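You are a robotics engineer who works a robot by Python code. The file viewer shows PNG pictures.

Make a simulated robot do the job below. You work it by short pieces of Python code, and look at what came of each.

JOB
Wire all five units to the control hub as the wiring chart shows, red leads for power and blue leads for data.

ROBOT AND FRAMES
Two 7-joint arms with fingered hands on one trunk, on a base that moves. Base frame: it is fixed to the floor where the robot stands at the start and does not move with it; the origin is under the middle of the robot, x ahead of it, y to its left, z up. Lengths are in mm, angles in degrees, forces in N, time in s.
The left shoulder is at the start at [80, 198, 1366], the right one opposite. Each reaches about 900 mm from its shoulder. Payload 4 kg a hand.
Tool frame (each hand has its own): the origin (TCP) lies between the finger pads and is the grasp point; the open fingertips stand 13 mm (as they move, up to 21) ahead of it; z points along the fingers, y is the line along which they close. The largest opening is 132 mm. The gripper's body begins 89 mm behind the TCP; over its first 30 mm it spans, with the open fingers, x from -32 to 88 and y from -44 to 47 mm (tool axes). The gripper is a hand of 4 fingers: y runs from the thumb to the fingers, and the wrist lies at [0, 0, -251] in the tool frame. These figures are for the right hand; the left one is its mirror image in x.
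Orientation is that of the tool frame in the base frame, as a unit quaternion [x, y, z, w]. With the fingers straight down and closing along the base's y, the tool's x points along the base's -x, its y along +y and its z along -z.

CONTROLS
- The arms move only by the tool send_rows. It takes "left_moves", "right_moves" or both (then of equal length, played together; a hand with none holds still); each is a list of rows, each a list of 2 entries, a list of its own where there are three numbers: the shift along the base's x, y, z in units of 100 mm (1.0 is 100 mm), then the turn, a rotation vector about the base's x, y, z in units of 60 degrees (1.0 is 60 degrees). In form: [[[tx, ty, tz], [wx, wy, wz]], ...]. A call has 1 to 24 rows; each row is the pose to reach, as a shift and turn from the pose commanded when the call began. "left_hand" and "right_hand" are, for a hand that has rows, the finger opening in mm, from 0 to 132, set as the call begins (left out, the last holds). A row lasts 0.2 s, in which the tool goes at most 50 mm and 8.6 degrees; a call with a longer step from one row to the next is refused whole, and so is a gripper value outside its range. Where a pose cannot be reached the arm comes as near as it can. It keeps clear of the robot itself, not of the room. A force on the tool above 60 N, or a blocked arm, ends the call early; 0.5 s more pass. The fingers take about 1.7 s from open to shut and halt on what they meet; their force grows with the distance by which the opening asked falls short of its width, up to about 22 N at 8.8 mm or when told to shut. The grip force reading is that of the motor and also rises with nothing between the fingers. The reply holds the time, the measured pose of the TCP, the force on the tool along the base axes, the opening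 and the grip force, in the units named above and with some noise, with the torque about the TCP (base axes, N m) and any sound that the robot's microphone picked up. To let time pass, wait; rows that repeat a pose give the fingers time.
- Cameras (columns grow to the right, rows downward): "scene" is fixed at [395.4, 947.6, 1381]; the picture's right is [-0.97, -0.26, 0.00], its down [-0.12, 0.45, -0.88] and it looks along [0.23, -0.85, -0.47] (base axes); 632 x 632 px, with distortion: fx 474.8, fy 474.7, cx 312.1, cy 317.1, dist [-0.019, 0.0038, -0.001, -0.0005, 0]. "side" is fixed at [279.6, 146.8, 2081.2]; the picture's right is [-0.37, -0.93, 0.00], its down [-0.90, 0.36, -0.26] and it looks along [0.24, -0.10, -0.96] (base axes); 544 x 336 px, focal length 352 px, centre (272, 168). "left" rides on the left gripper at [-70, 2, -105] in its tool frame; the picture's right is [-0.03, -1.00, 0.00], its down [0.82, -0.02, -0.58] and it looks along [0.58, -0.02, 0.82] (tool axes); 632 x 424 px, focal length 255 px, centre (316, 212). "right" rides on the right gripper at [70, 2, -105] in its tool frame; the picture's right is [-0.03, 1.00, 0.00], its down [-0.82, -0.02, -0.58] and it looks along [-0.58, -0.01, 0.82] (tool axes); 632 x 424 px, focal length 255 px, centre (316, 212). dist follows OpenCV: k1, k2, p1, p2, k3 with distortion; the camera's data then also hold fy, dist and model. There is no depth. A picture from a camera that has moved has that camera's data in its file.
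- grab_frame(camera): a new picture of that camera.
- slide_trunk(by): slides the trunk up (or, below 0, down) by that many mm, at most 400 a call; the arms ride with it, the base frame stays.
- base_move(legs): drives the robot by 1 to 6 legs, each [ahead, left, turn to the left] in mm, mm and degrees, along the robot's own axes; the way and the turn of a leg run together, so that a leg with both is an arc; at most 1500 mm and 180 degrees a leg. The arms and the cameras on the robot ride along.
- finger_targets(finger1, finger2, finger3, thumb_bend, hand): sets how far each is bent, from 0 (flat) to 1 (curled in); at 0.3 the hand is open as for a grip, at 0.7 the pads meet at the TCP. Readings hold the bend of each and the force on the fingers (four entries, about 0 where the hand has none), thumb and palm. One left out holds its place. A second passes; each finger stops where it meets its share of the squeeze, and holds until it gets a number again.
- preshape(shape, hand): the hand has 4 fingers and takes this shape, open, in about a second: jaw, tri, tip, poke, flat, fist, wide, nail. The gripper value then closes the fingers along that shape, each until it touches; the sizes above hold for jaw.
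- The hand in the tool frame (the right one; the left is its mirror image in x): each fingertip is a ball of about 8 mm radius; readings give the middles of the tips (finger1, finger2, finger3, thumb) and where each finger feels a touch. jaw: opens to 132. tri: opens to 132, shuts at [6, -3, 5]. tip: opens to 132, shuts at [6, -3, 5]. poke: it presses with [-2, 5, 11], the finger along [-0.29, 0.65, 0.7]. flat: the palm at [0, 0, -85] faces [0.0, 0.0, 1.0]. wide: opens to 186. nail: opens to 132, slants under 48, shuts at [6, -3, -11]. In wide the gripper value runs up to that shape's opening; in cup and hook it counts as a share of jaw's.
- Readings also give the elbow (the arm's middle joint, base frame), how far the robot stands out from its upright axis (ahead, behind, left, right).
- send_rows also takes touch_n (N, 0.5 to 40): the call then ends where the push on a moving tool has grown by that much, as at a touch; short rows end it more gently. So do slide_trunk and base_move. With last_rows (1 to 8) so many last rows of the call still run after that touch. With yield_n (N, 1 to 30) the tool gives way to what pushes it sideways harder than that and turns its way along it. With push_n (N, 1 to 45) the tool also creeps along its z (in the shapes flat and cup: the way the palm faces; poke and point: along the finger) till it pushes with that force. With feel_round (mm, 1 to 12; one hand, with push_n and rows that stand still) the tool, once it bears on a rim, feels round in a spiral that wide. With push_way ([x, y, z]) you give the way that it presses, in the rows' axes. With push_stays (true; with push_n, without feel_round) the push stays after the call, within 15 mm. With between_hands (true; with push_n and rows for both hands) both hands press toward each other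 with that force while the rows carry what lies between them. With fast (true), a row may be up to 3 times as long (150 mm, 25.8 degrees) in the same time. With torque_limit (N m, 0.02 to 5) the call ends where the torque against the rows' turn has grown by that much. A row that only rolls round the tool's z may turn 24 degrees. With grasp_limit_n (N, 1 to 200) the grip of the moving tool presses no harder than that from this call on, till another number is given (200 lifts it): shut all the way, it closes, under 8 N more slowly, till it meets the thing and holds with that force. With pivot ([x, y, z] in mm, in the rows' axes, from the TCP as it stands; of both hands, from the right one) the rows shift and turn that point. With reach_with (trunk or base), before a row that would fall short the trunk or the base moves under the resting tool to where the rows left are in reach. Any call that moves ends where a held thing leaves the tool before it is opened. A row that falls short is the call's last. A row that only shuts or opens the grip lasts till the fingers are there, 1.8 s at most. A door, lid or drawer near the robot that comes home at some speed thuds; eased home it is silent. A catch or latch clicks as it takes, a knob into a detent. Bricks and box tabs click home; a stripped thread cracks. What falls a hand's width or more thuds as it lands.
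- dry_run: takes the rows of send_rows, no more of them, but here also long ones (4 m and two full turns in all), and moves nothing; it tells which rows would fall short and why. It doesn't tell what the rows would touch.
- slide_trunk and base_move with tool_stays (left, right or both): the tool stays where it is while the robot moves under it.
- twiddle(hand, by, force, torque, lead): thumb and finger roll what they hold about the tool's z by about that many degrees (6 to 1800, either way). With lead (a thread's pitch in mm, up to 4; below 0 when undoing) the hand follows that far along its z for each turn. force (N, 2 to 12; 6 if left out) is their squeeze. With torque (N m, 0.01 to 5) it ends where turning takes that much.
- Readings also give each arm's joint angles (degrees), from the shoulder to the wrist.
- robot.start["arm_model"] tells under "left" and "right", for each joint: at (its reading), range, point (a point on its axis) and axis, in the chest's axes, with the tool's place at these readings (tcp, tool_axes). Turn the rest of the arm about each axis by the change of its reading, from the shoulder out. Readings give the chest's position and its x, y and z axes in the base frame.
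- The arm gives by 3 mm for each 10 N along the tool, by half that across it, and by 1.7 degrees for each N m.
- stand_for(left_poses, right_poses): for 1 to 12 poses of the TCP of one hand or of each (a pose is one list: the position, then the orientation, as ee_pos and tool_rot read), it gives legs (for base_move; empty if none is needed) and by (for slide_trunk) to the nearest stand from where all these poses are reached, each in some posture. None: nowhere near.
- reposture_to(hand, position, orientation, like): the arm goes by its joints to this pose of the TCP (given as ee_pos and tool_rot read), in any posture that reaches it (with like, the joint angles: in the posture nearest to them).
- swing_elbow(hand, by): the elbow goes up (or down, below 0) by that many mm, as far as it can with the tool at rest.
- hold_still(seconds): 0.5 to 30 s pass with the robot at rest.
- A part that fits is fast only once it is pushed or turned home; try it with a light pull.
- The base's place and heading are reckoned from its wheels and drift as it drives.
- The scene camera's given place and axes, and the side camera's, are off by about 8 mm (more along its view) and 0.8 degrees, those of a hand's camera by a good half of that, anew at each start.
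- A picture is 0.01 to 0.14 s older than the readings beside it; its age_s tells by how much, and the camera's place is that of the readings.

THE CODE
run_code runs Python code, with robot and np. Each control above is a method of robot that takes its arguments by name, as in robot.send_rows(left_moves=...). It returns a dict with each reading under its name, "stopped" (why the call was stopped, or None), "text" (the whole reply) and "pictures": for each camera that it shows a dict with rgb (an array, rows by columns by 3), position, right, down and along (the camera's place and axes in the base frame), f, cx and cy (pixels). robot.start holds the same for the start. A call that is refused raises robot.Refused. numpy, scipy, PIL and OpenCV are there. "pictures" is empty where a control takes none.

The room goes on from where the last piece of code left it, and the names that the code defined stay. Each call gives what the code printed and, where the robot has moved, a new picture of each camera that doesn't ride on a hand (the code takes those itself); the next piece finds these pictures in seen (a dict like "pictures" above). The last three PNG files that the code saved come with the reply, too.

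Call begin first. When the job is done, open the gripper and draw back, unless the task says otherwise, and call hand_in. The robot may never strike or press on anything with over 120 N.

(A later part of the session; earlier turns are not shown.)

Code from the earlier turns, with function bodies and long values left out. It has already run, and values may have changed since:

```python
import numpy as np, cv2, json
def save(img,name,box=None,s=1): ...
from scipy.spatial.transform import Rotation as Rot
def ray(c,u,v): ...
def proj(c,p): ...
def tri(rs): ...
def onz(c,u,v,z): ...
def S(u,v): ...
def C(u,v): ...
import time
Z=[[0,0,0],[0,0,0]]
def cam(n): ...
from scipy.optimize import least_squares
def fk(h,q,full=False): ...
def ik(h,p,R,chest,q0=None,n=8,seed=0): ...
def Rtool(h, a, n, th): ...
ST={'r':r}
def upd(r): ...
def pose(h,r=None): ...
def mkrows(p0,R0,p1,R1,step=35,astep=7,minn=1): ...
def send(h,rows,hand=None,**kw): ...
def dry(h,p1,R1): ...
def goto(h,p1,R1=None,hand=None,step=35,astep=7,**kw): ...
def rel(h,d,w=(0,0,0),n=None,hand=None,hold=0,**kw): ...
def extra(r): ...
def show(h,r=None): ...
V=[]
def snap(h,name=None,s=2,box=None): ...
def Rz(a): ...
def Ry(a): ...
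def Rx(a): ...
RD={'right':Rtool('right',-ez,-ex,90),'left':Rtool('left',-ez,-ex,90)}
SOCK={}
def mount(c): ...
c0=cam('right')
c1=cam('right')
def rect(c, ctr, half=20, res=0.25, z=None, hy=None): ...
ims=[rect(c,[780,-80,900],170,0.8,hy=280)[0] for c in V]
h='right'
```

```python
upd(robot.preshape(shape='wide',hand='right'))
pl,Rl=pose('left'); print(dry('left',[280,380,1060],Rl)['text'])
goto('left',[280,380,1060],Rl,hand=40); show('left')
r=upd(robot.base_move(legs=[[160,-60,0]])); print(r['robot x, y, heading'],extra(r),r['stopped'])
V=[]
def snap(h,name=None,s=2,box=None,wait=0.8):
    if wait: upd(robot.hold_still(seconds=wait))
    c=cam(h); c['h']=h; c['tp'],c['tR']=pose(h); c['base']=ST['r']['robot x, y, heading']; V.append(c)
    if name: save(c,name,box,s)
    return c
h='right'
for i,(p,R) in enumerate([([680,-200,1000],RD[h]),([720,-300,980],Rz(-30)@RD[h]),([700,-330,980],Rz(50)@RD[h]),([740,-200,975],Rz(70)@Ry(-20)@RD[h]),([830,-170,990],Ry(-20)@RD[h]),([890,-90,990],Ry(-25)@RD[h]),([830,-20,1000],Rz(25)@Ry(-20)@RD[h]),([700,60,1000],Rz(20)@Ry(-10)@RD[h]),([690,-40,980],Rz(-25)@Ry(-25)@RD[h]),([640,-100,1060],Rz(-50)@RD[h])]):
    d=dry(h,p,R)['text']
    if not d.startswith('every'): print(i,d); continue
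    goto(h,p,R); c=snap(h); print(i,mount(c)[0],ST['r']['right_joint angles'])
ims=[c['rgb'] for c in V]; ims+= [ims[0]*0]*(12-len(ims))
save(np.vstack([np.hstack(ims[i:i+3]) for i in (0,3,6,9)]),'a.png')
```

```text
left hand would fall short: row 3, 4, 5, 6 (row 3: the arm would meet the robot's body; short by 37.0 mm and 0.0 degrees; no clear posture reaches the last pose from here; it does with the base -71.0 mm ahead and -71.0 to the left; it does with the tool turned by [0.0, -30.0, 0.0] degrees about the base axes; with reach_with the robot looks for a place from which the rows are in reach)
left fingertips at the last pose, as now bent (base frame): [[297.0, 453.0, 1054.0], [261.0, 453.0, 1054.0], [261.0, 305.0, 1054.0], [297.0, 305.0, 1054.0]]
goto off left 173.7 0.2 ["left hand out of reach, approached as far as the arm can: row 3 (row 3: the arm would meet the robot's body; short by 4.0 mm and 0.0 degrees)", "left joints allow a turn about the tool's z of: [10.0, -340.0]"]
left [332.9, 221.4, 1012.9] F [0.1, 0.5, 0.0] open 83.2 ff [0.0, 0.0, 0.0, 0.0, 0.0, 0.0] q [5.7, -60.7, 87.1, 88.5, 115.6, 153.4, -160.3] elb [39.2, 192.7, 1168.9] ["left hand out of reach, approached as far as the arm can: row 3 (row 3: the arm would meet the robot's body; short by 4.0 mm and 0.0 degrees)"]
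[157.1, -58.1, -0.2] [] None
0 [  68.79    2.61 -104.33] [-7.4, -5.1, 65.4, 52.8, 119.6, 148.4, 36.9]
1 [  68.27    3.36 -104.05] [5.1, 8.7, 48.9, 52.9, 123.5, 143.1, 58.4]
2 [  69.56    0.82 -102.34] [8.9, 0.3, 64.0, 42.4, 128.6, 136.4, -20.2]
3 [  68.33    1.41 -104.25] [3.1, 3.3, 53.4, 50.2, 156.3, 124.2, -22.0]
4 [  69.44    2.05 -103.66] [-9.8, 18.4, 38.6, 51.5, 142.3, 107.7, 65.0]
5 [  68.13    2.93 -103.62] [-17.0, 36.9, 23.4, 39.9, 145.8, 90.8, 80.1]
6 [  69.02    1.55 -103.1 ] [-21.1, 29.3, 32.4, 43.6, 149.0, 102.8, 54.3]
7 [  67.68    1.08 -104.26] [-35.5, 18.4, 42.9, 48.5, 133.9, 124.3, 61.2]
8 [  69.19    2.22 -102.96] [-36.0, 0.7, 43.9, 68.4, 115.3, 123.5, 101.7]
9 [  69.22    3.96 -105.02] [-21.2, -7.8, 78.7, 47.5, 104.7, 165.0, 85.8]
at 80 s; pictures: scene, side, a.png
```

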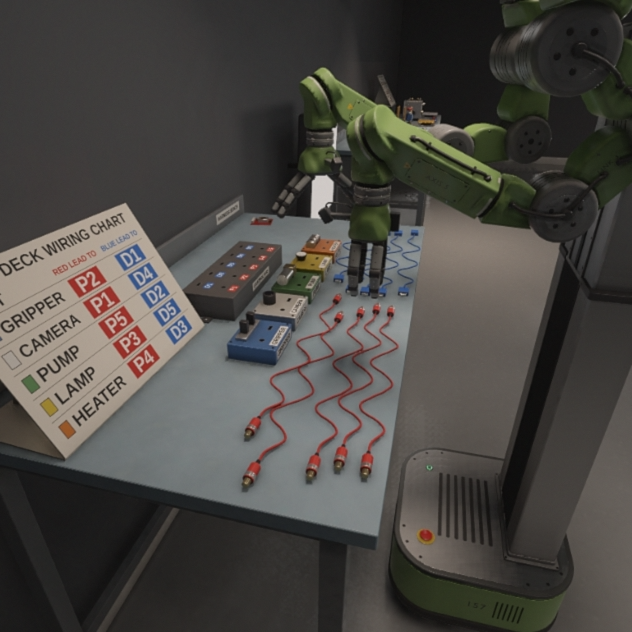

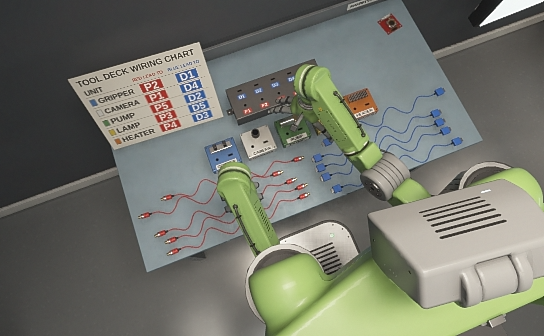

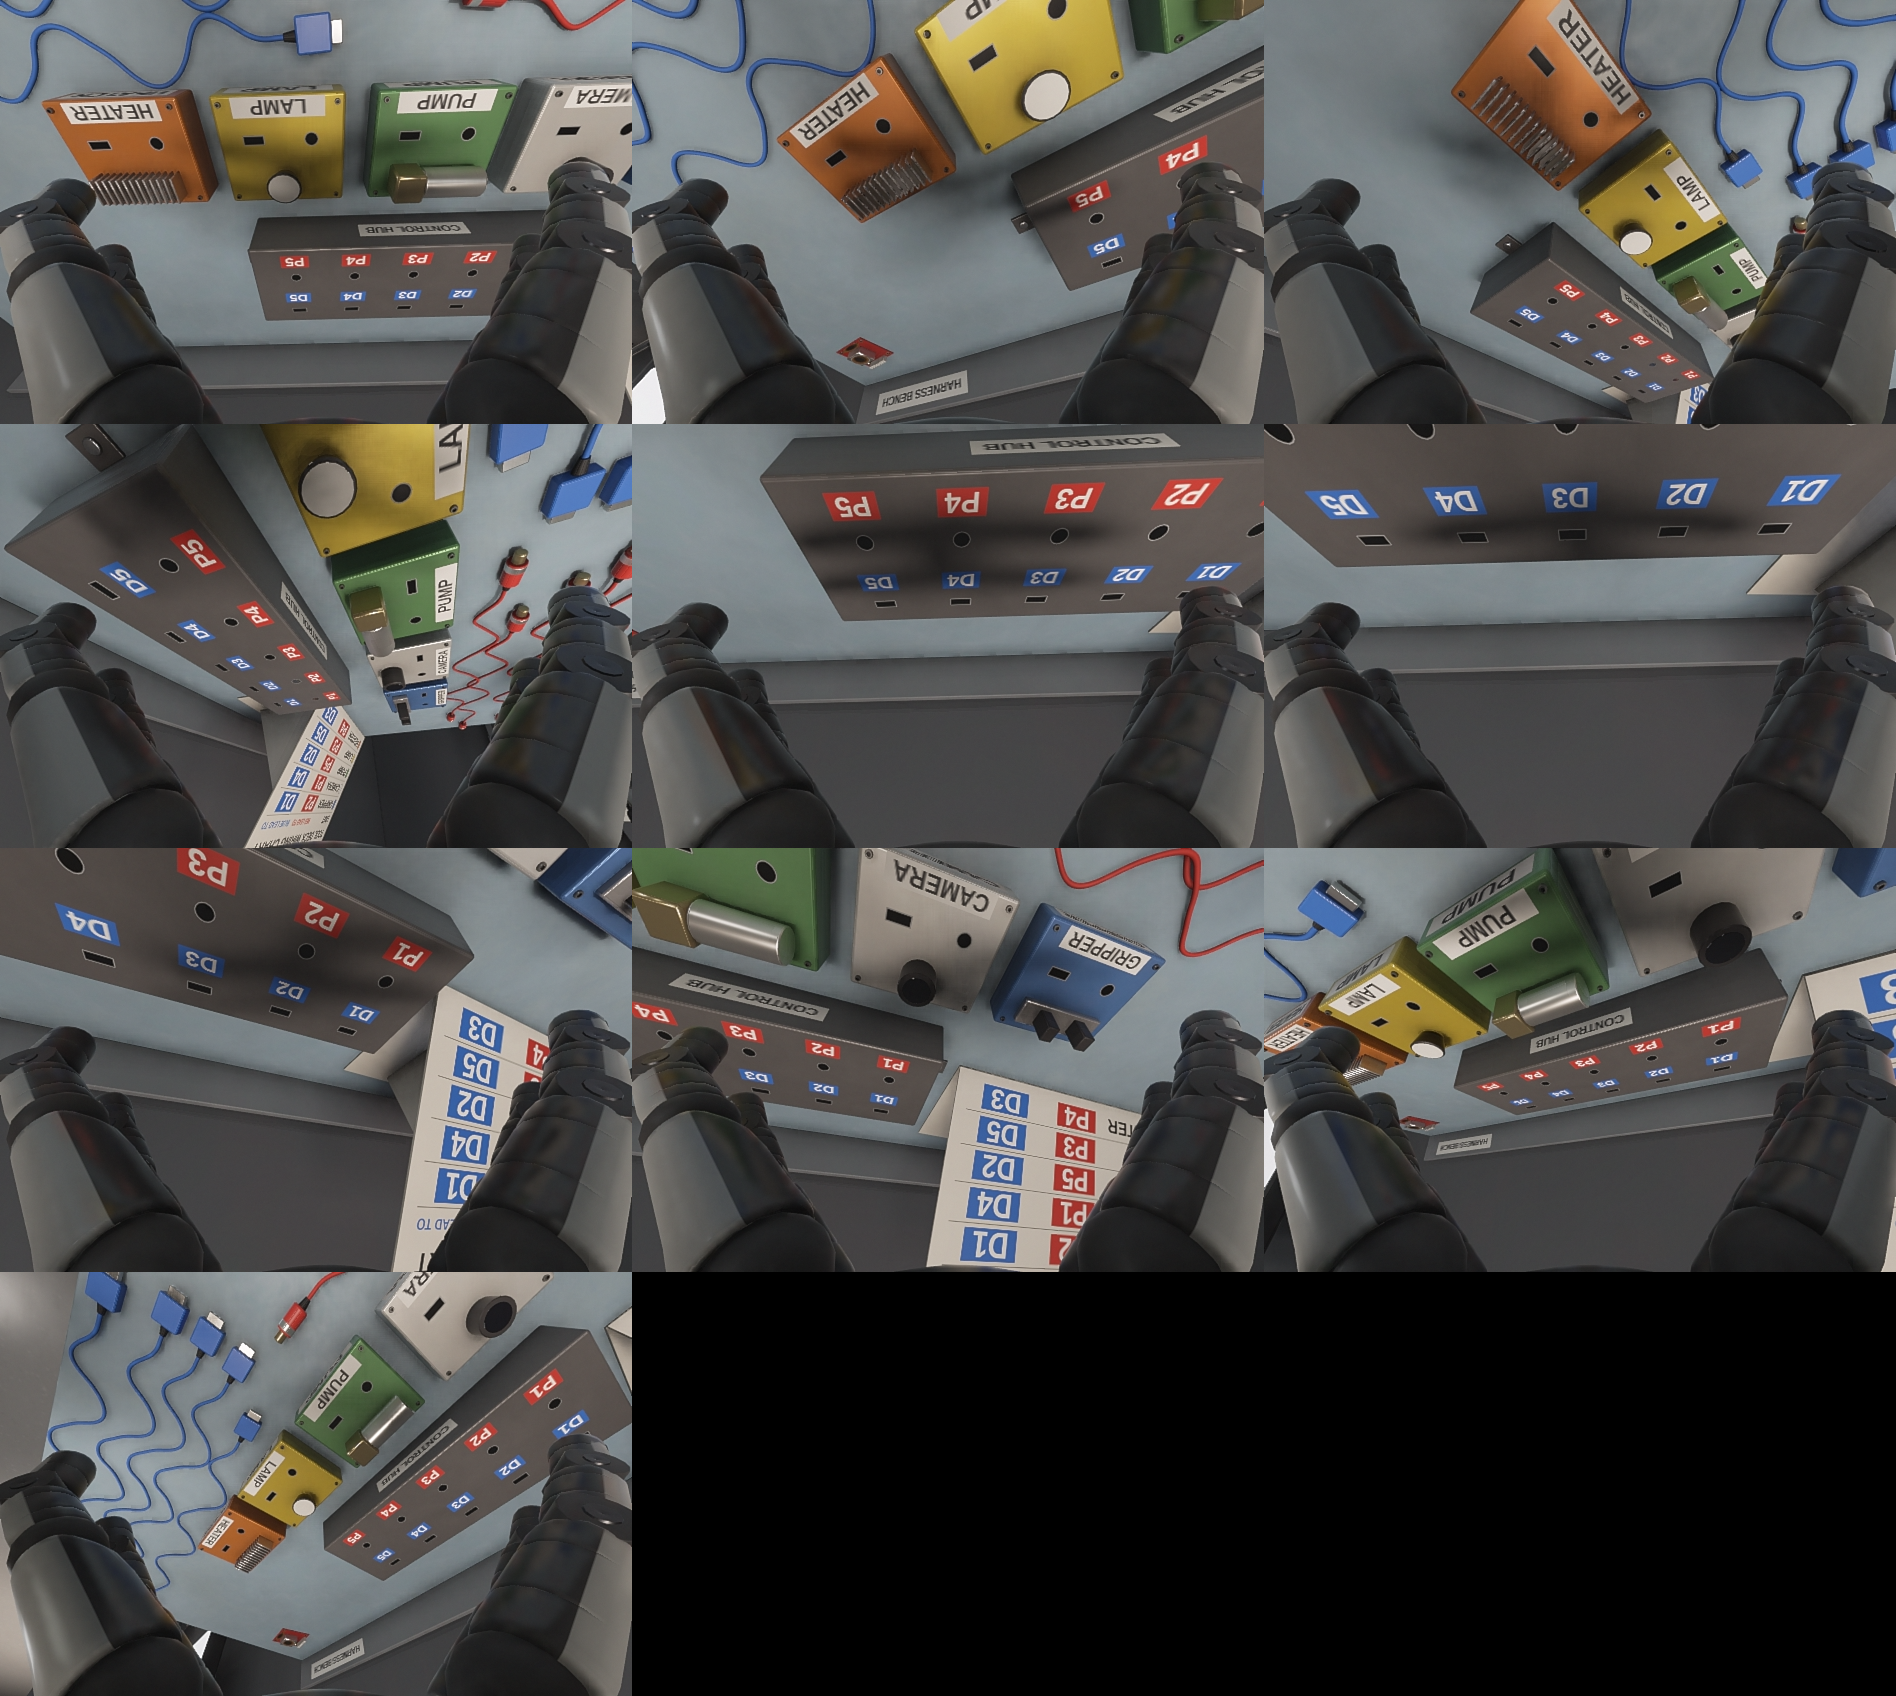

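```python
def detect(c,name,ctr,half=16,res=0.25,tol=12,dbg=False):
    uv=proj(c,ctr)
    if (np.array(ctr)-c['position'])@c['along']<20 or not(8<uv[0]<624 and 8<uv[1]<416): return None
    isP='P' in name.replace('pump','')
    im,X,Y=rect(c,ctr,half+ (0 if isP else 0),res,hy=half+(0 if isP else 6))
    g=cv2.GaussianBlur(im.astype(np.float32).max(2),(0,0),1.5)
    best=None
    lo=np.percentile(g,2); bg=np.median(g)
    if bg-lo<12: return None
    m=(g<lo+0.5*(min(bg,110)-lo)).astype(np.uint8)
    n,lab,st,cen=cv2.connectedComponentsWithStats(m)
    for i in range(1,n):
        x,y,w,hh,a=st[i]; w*=res;hh*=res;a*=res*res
        if x==0 or y==0 or x+st[i,2]>=m.shape[1] or y+st[i,3]>=m.shape[0]: continue
        ok=(7<w<13 and 7<hh<14 and a>0.65*w*hh) if isP else (13<w<21 and 4.5<hh<11 and a>0.7*w*hh)
        if not ok: continue
        p=np.array([X[lab==i].mean(),Y[lab==i].mean(),ctr[2]])
        d=np.linalg.norm(p-ctr)
        if d<tol and (best is None or d<best[0]): best=(d,p,(w,hh))
    if best is None: return None
    return proj(c,best[1]),best[1],best[2]
for k in SOCK: SOCK[k]=SOCK[k]+np.array([0,-6,0])
obs=[]
for vi,c in enumerate(V):
    s=''
    for k,p in SOCK.items():
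        d=detect(c,k,p,half=20,tol=15)
        if d: obs.append((vi,k,d[0])); s+=' %s%s'%(k,(d[1]-p)[:2].round(1))
    print(vi,s)
```

```text
0  camD[-9.6 -4.7] pumpP[-9.2 -1.5] pumpD[-8.7  0.3] lampP[-8.2  3.3] lampD[-7.8  4.8] heatP[-7.4  7.3] heatD[-7.   8.7]
1  lampD[-4.2  1.4] heatP[-4.   4.4] heatD[-3.8  6.2] P5[-13.8   2. ]
2  lampP[-7.  -9.3] lampD[-6.8 -7.1] heatP[-6.4 -3.1] heatD[-6.  -0.7]
3  pumpP[ -3.9 -11.9] pumpD[-3.8 -9. ] lampP[-3.7 -4.1]
4  P2[-13.2  -5.6] P3[-13.   -0.5] P4[-12.4   4.2] P5[-12.1   8.7]
5  D1[-13.   -2.8] D2[-12.7   2.5] D3[-12.1   7.6]
6  P1[-10.7  -0.1] P2[-10.4   4.3] P3[-10.    8.6]
7  gripP[-8.2  0.7] gripD[-7.8  2.8] camP[-7.4  6.4] camD[-7.1  8.2] pumpP[-6.7 11.1]
8  camD[-11.7   7. ]
9  camD[-7.3  6.1] pumpP[-7.  8.] pumpD[-6.8  9.2] lampP[-6.5 11.1] lampD[-6.3 12.2]
at 80 s; pictures: none, as the robot has not moved
```

```python
M0t=np.mean([mount(c)[0] for c in V],0); M0R=Rot.from_matrix([mount(c)[1] for c in V]).mean().as_matrix()
names=list(SOCK)
def camof(c,x,mode):
    if mode=='cam':
        Rc=np.column_stack([c['right'],c['down'],c['along']]); pc=np.array(c['position'])
    else:
        Rc=c['tR']@M0R; pc=c['tp']+c['tR']@M0t
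    pc=pc+Rc@x[:3]; Rc=Rc@Rot.from_rotvec(np.radians(x[3:6])).as_matrix()
    return dict(position=pc,right=Rc[:,0],down=Rc[:,1],along=Rc[:,2],f=c['f']*(1+x[6]/100),cx=c['cx']+x[7],cy=c['cy']+x[8],rgb=c['rgb'])
def pert(cc,d):
    Rc=Rot.from_rotvec(np.radians(d[3:])).as_matrix()@np.column_stack([cc['right'],cc['down'],cc['along']])
    return dict(cc,position=cc['position']+d[:3],right=Rc[:,0],down=Rc[:,1],along=Rc[:,2])
def BA(obs,mode,sp=0.5,sa=0.1):
    nv=len(V)
    def unpack(x):
        S={k:np.r_[x[11+2*i:13+2*i],x[10] if len(k)==2 else x[9]] for i,k in enumerate(names)}
        D=x[51:].reshape(nv,6)
        return S,[pert(camof(c,x,mode),D[i]) for i,c in enumerate(V)],D
    def f(x):
        S,cs,D=unpack(x)
        e=np.concatenate([(proj(cs[v],S[k])-uv)/0.3 for v,k,uv in obs])
        reg=[(S[k][:2]-SOCK[k][:2])/50 for k in names]
        return np.r_[e,np.concatenate(reg),(D[:,:3]/sp).ravel(),(D[:,3:]/sa).ravel(),x[6]/0.5,x[7:9]/1.0]
    x0=np.r_[np.zeros(9),SOCK['camP'][2],SOCK['P1'][2],np.concatenate([SOCK[k][:2] for k in names]),np.zeros(6*nv)]
    o=least_squares(f,x0,loss='soft_l1',f_scale=2)
    S,cs,D=unpack(o.x); print(mode,'cost',o.cost,'rms px',0.3*np.sqrt(np.mean(o.fun[:2*len(obs)]**2)),'n',len(obs),'x',o.x[:11],'pose dev',D[:,:3].std(),D[:,3:].std())
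    return o.x,S,cs
x,S,cs=BA(obs,'cam')
for it in range(2):
    SOCK.update(S); obs=[]; sizes={'P':[],'D':[]}
    for vi,c in enumerate(cs):
        for k,p in SOCK.items():
            d=detect(c,k,p,half=12,tol=6 if it==0 else 3)
            if d: obs.append((vi,k,d[0])); sizes['P' if 'P' in k else 'D'].append(d[2])
    x,S,cs=BA(obs,'cam')
xt,St,cst=BA(obs,'tool')
for k in names: print(k,S[k],St[k],sum(o[1]==k for o in obs))
print({k:np.median(v,0) for k,v in sizes.items()})
```

```text
cam cost 6.892425426014029 rms px 0.05155155350351521 n 39 x [ -1.15  -2.95   2.01  -0.27  -0.1    0.41   0.13  -0.36  -0.19 885.29 909.04] pose dev 0.24043208705268723 0.038020632398853955
cam cost 12.819150488691983 rms px 0.05693167926589595 n 114 x [ -1.69  -1.91   1.14  -0.13  -0.03   0.35   0.24  -0.59  -0.25 886.12 910.32] pose dev 0.32167831999380375 0.04116687951720003
cam cost 12.93670058398752 rms px 0.05813071435983719 n 114 x [ -1.67  -1.82   1.14  -0.13  -0.03   0.35   0.22  -0.57  -0.23 886.18 910.39] pose dev 0.3203877834562768 0.041516414835091595
tool cost 10.824412099095483 rms px 0.056988163553306236 n 114 x [ -1.81  -2.55   0.79   0.02   0.03   0.33   0.05  -0.43  -0.57 886.15 910.14] pose dev 0.2793390101212646 0.037008993729137615
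gripP [685.43 201.97 886.18] [683.45 201.41 886.15] 2
gripD [685.53 151.89 886.18] [683.61 151.45 886.15] 2
P1 [836.04  38.15 910.39] [834.35  38.03 910.14] 4
D1 [898.25  38.07 910.39] [896.52  37.97 910.14] 6
camP [685.45  67.22 886.18] [683.63  66.93 886.15] 2
camD [685.35  17.16 886.18] [683.65  16.91 886.15] 5
P2 [835.95 -27.71 910.39] [834.39 -27.83 910.14] 8
D2 [898.01 -27.87 910.39] [896.38 -28.01 910.14] 9
pumpP [685.28 -67.62 886.18] [683.66 -67.83 886.15] 6
pumpD [ 685.33 -117.69  886.18] [ 683.76 -117.91  886.15] 5
P3 [835.92 -93.6  910.39] [834.4  -93.74 910.14] 8
D3 [898.06 -93.69 910.39] [896.47 -93.84 910.14] 9
lampP [ 685.17 -202.47  886.18] [ 683.68 -202.7   886.15] 5
lampD [ 685.27 -252.59  886.18] [ 683.75 -252.75  886.15] 5
P4 [ 835.93 -159.55  910.39] [ 834.46 -159.69  910.14] 7
D4 [ 897.96 -159.66  910.39] [ 896.4  -159.8   910.14] 8
heatP [ 685.15 -337.4   886.18] [ 683.71 -337.53  886.15] 4
heatD [ 685.19 -387.31  886.18] [ 683.8  -387.46  886.15] 4
P5 [ 835.9  -225.52  910.39] [ 834.47 -225.6   910.14] 7
D5 [ 898.07 -225.63  910.39] [ 896.55 -225.65  910.14] 8
{'P': array([9.5 , 9.25]), 'D': array([16.  ,  5.75])}
at 80 s; pictures: none, as the robot has not moved
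```

```python
SOCK.update(St); CAL={'right':(M0t,M0R,xt[:9].copy())}
def cal(c):
    Mt,MR,x=CAL[c['h']]
    Rc=c['tR']@MR; pc=c['tp']+c['tR']@Mt
    pc=pc+Rc@x[:3]; Rc=Rc@Rot.from_rotvec(np.radians(x[3:6])).as_matrix()
    return dict(position=pc,right=Rc[:,0],down=Rc[:,1],along=Rc[:,2],f=255.4*(1+x[6]/100),cx=316+x[7],cy=212+x[8],rgb=c['rgb'],h=c['h'],tp=c['tp'],tR=c['tR'])
def look(h,wait=0.6):
    if wait: upd(robot.hold_still(seconds=wait))
    c=cam(h); c['h']=h; c['tp'],c['tR']=pose(h); return cal(c) if h in CAL else c
_goto=goto
def goto(h,p1,R1=None,check=True,**kw):
    if R1 is None: R1=pose(h)[1]
    if check:
        t=dry(h,np.array(p1,float),R1)['text']
        if not t.startswith('every'): raise RuntimeError('dry: '+t)
    return _goto(h,p1,R1,**kw)
def topview(c,x0,x1,y0,y1,z,res=0.5,grid=50):
    im,X,Y=rect(c,[(x0+x1)/2,(y0+y1)/2,z],(x1-x0)/2,res,hy=(y1-y0)/2); im=im.copy()
    if grid:
        for x in range(int(np.ceil(x0/grid)*grid),int(x1)+1,grid):
            v=int((x1-x)/res); cv2.line(im,(0,v),(12,v),(255,255,0),1); cv2.putText(im,str(x),(14,v+4),0,0.42,(255,255,0),1)
            for y in range(int(np.ceil(y0/grid)*grid),int(y1)+1,grid):
                u=int((y1-y)/res); cv2.drawMarker(im,(u,v),(255,255,0),0,5,1)
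        for y in range(int(np.ceil(y0/grid)*grid),int(y1)+1,grid):
            u=int((y1-y)/res); cv2.putText(im,str(y),(u-14,12),0,0.42,(255,255,0),1)
    return im
pl,Rl=pose('left'); print(pl)
goto('left',[560,300,1030],Rl); goto('left',[450,520,1030],Rz(60)@Rl); show('left')
h='right'
goto(h,[570,-170,990],Ry(15)@RD[h]); c1=look(h)
goto(h,[590,-420,1060],Ry(15)@RD[h]); c2=look(h)
goto(h,[570,-640,1020],Ry(15)@RD[h]); c3=look(h); show(h)
save(topview(c2,380,760,-760,-100,852,0.45),'a.png')
save(topview(c1,400,660,-270,10,862,0.25),'b.png')
save(topview(c3,400,700,-760,-520,862,0.25),'c.png')
```

```text
[ 490.8  163.1 1012.7]
Traceback (most recent call last):
  File "code14", line 29, in <module>
    goto('left',[560,300,1030],Rl); goto('left',[450,520,1030],Rz(60)@Rl); show('left')
    ~~~~^^^^^^^^^^^^^^^^^^^^^^^^^^
  File "code14", line 16, in goto
    if not t.startswith('every'): raise RuntimeError('dry: '+t)
                                  ^^^^^^^^^^^^^^^^^^^^^^^^^^^^^
RuntimeError: dry: left hand would fall short: row 1, 2, 3, 4 (row 1: the arm would meet the robot's body; short by 37.0 mm and 0.0 degrees; another posture of the arm reaches the last pose; with reach_with the robot looks for a place from which the rows are in reach)
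left fingertips at the last pose, as now bent (base frame): [[577.0, 328.0, 1026.0], [541.0, 328.0, 1026.0], [541.0, 272.0, 1026.0], [577.0, 272.0, 1026.0]]
at 80 s; pictures: scene, side
```

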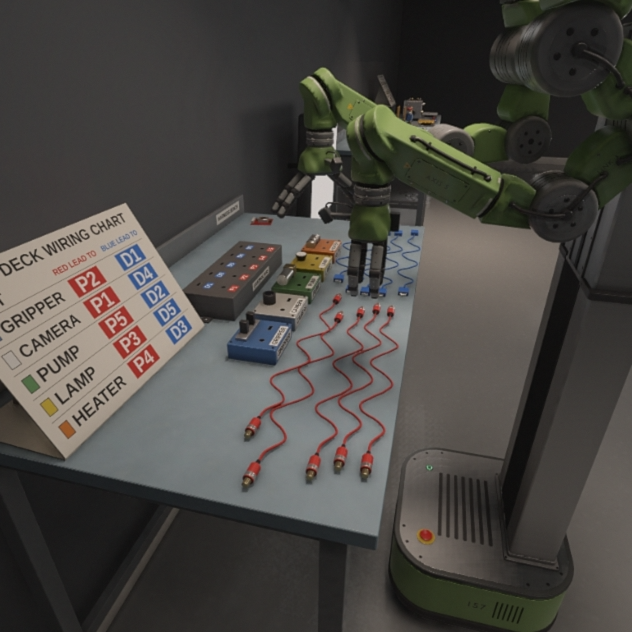

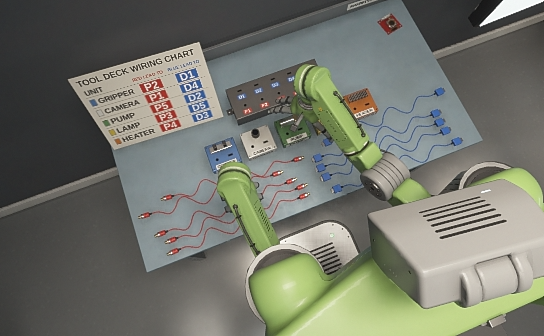

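```python
for p in ([620,163,1013],[620,120,1000],[580,163,980]):
    print(p,dry('left',p,Rl)['text'].split('\n')[0])
```

```text
[620, 163, 1013] every row is in reach
[620, 120, 1000] every row is in reach
[580, 163, 980] every row is in reach
at 80 s; pictures: scene, side
```

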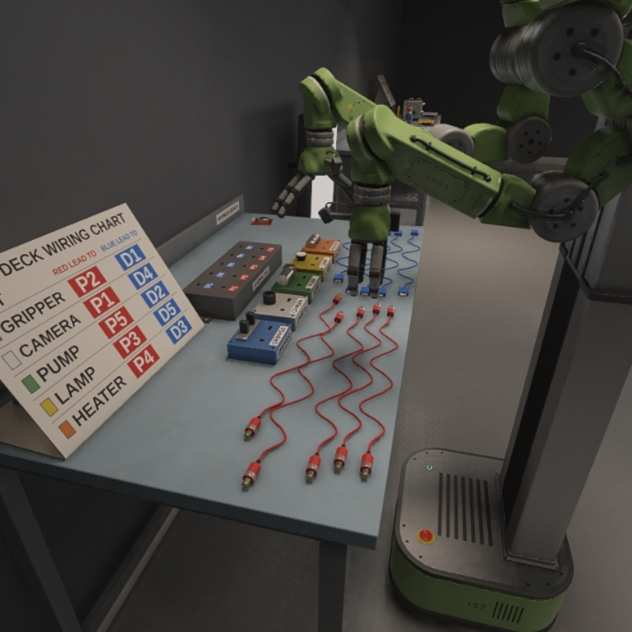

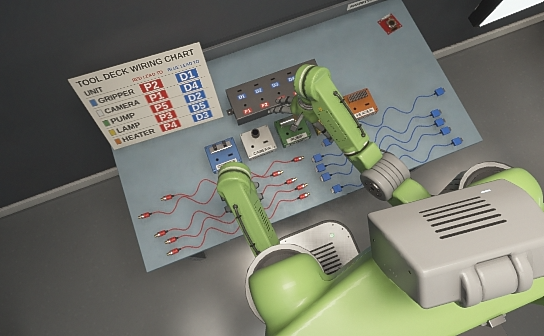

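```python
h='right'
goto(h,[600,-170,990],Ry(10)@RD[h]); c1=look(h)
goto(h,[620,-420,1040],Ry(10)@RD[h]); c2=look(h)
goto(h,[600,-640,1000],Ry(10)@RD[h]); c3=look(h); show(h)
save(topview(c2,380,760,-760,-100,852,0.45),'a.png')
save(topview(c1,400,660,-270,10,862,0.25),'b.png')
save(topview(c3,400,700,-760,-520,862,0.25),'c.png')
```

```text
right [598.2, -642.0, 1001.3] F [-0.6, 1.6, 0.5] open 185.1 ff [0.0, 0.0, 0.0, 0.1, 0.1, 0.0] q [43.5, 28.1, 51.9, 18.3, 124.1, 133.2, -4.3] elb [415.3, -430.0, 1244.2] []
at 88 s; pictures: scene, side, a.png, b.png, c.png
```

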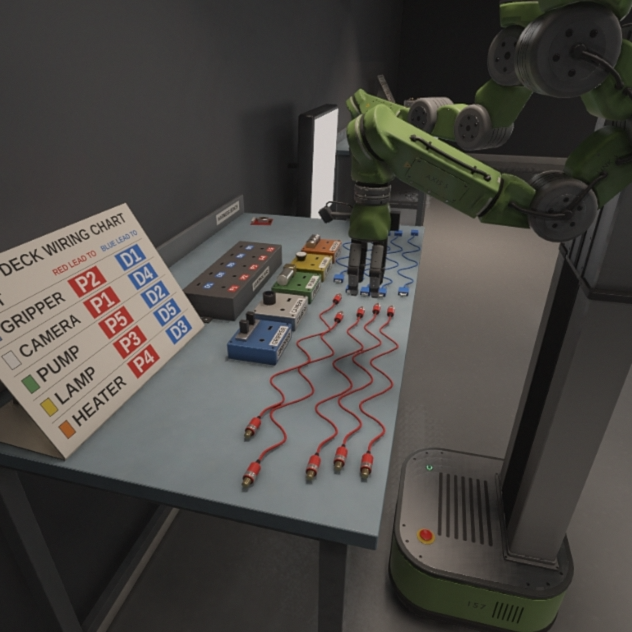

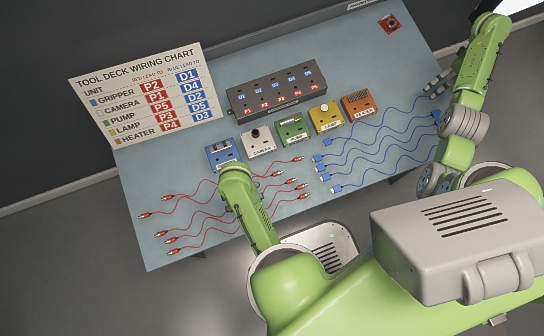

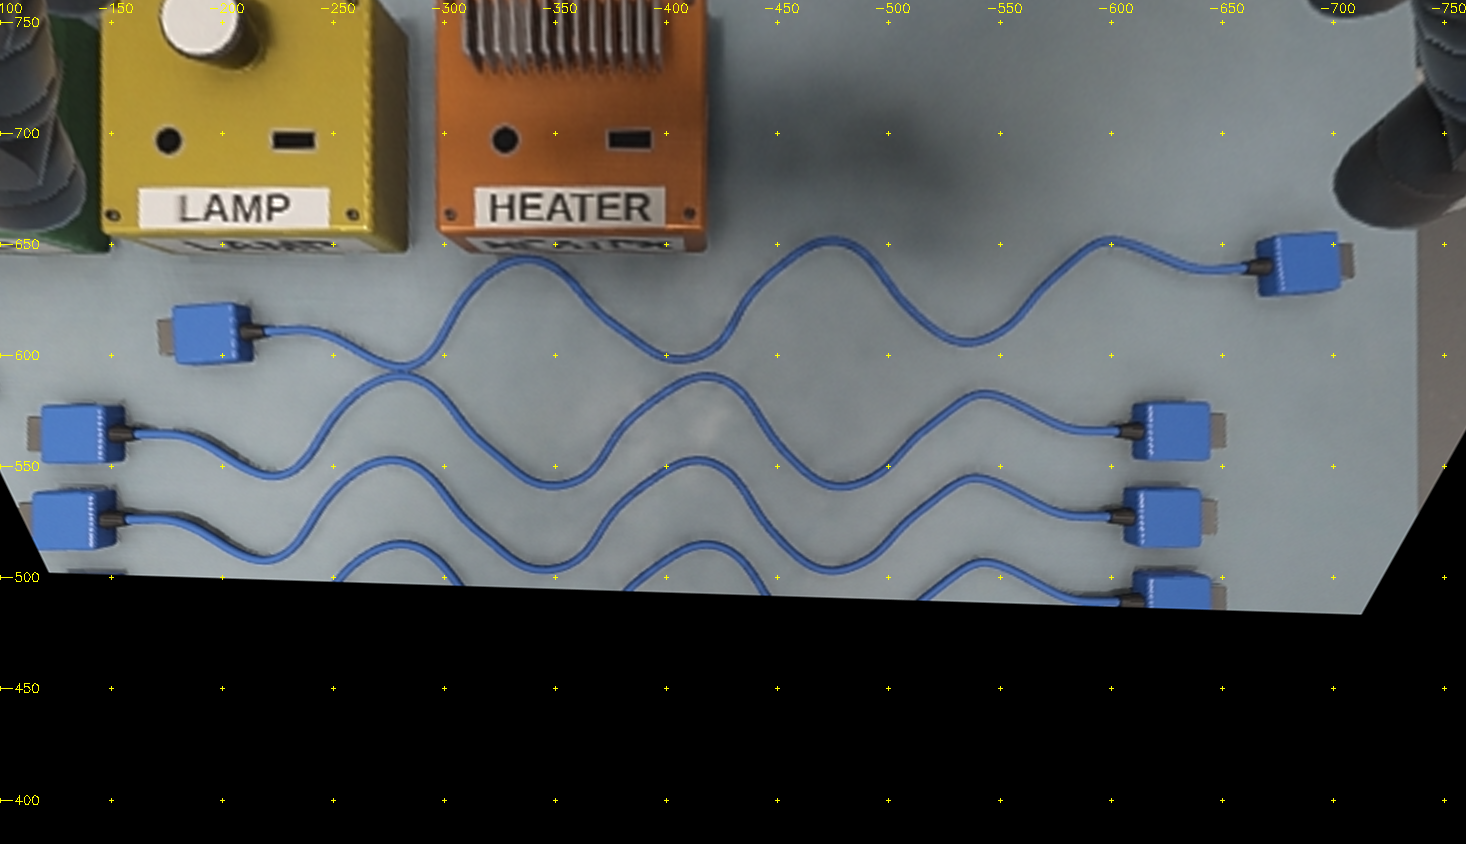

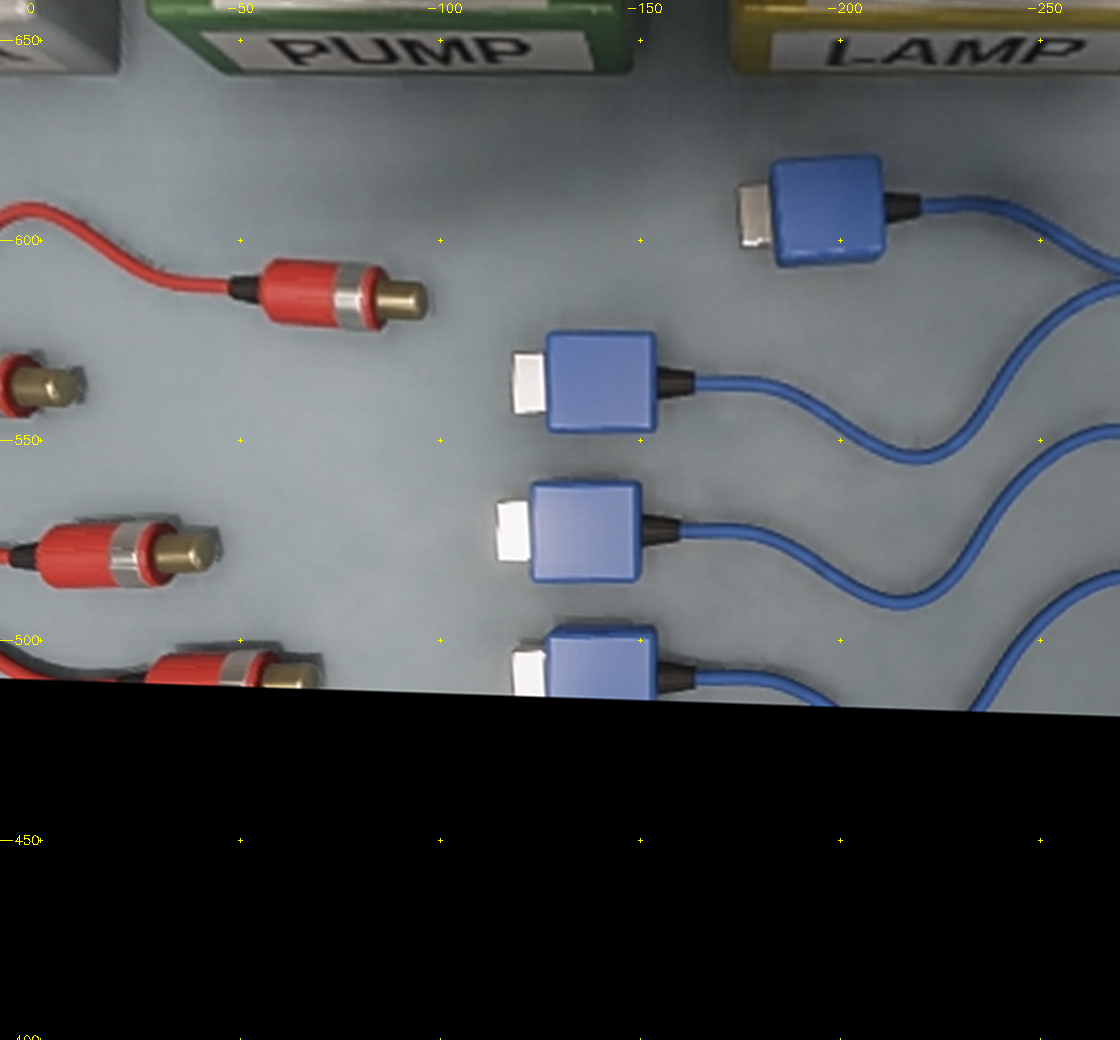

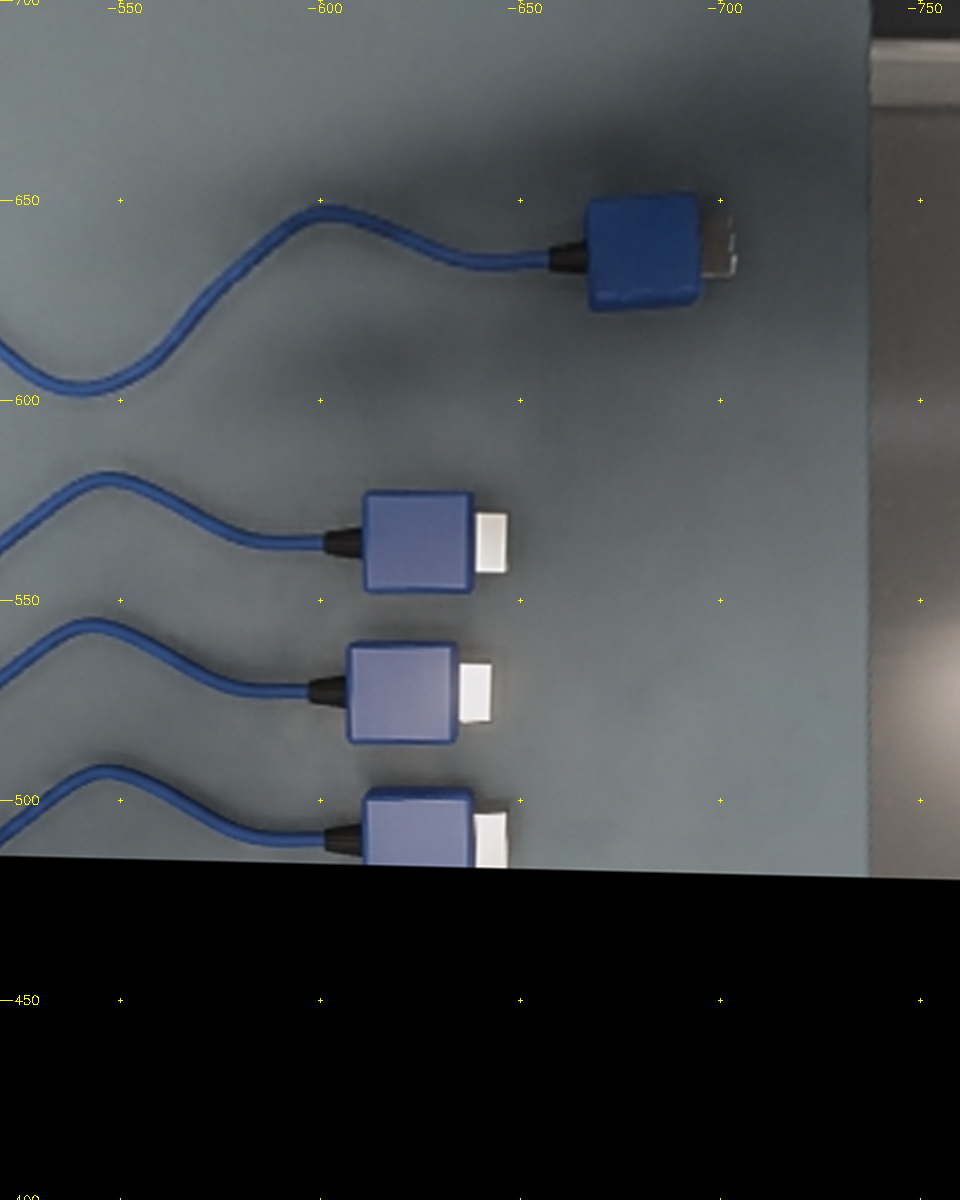

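```python
VR=V; V=[]; obsR=obs
h='left'
goto(h,[620,163,1013],Rl); goto(h,[620,130,1010],Rz(90)@Rl); goto(h,[640,120,1000],RD[h],hand=132); show(h)
for i,(p,R) in enumerate([([670,150,990],RD[h]),([690,30,980],Rz(-35)@Ry(-10)@RD[h]),([700,40,975],Rz(-70)@Ry(-20)@RD[h]),([810,-50,990],Rz(-20)@Ry(-20)@RD[h]),([880,-90,985],Ry(-25)@RD[h]),([790,-130,990],Rz(20)@Ry(-20)@RD[h]),([700,-130,990],Rz(-10)@Ry(-15)@RD[h]),([670,0,990],Rz(45)@RD[h]),([640,60,1060],Rz(10)@RD[h])]):
    d=dry(h,p,R)['text']
    if not d.startswith('every'): print(i,d); continue
    goto(h,p,R); c=snap(h); print(i,mount(c)[0],ST['r']['left_joint angles'])
ims=[c['rgb'] for c in V]; ims+= [ims[0]*0]*(9-len(ims))
save(np.vstack([np.hstack(ims[i:i+3]) for i in (0,3,6)]),'a.png')
```

```text
left [639.7, 120.2, 1000.0] F [0.3, -0.2, 0.6] open 131.6 ff [0.0, 0.0, 0.0, 0.0, 0.0, 0.0] q [-2.3, -11.6, 60.5, 69.3, 104.9, 165.1, 16.9] elb [352.5, 133.2, 1140.0] []
0 [ -69.8     3.66 -106.24] [1.7, -2.2, 50.3, 69.2, 109.7, 159.7, 18.3]
1 [ -68.32    1.66 -105.  ] [-11.2, 1.6, 38.3, 79.0, 129.1, 141.8, 12.6]
2 [ -68.19    1.42 -103.38] [-2.1, 2.6, 36.8, 76.4, 148.7, 135.6, -21.3]
3 [ -69.26    1.51 -103.98] [-17.9, 25.2, 21.3, 65.5, 143.8, 112.1, 51.1]
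4 [ -69.98    1.43 -105.58] [-22.8, 45.2, 7.6, 47.5, 143.3, 91.9, 85.7]
5 [ -70.13    2.33 -104.55] [-32.3, 36.3, 14.8, 55.5, 125.9, 114.9, 101.5]
6 [ -68.24    0.95 -104.38] [-32.7, 14.1, 29.5, 73.3, 128.1, 129.0, 64.4]
7 [ -69.01    0.99 -104.54] [-17.6, 6.4, 41.4, 69.8, 107.8, 161.6, 80.4]
8 [ -69.47    0.8  -105.98] [-11.0, -16.6, 86.0, 49.0, 105.0, 164.7, 36.3]
at 117 s; pictures: scene, side, a.png
```

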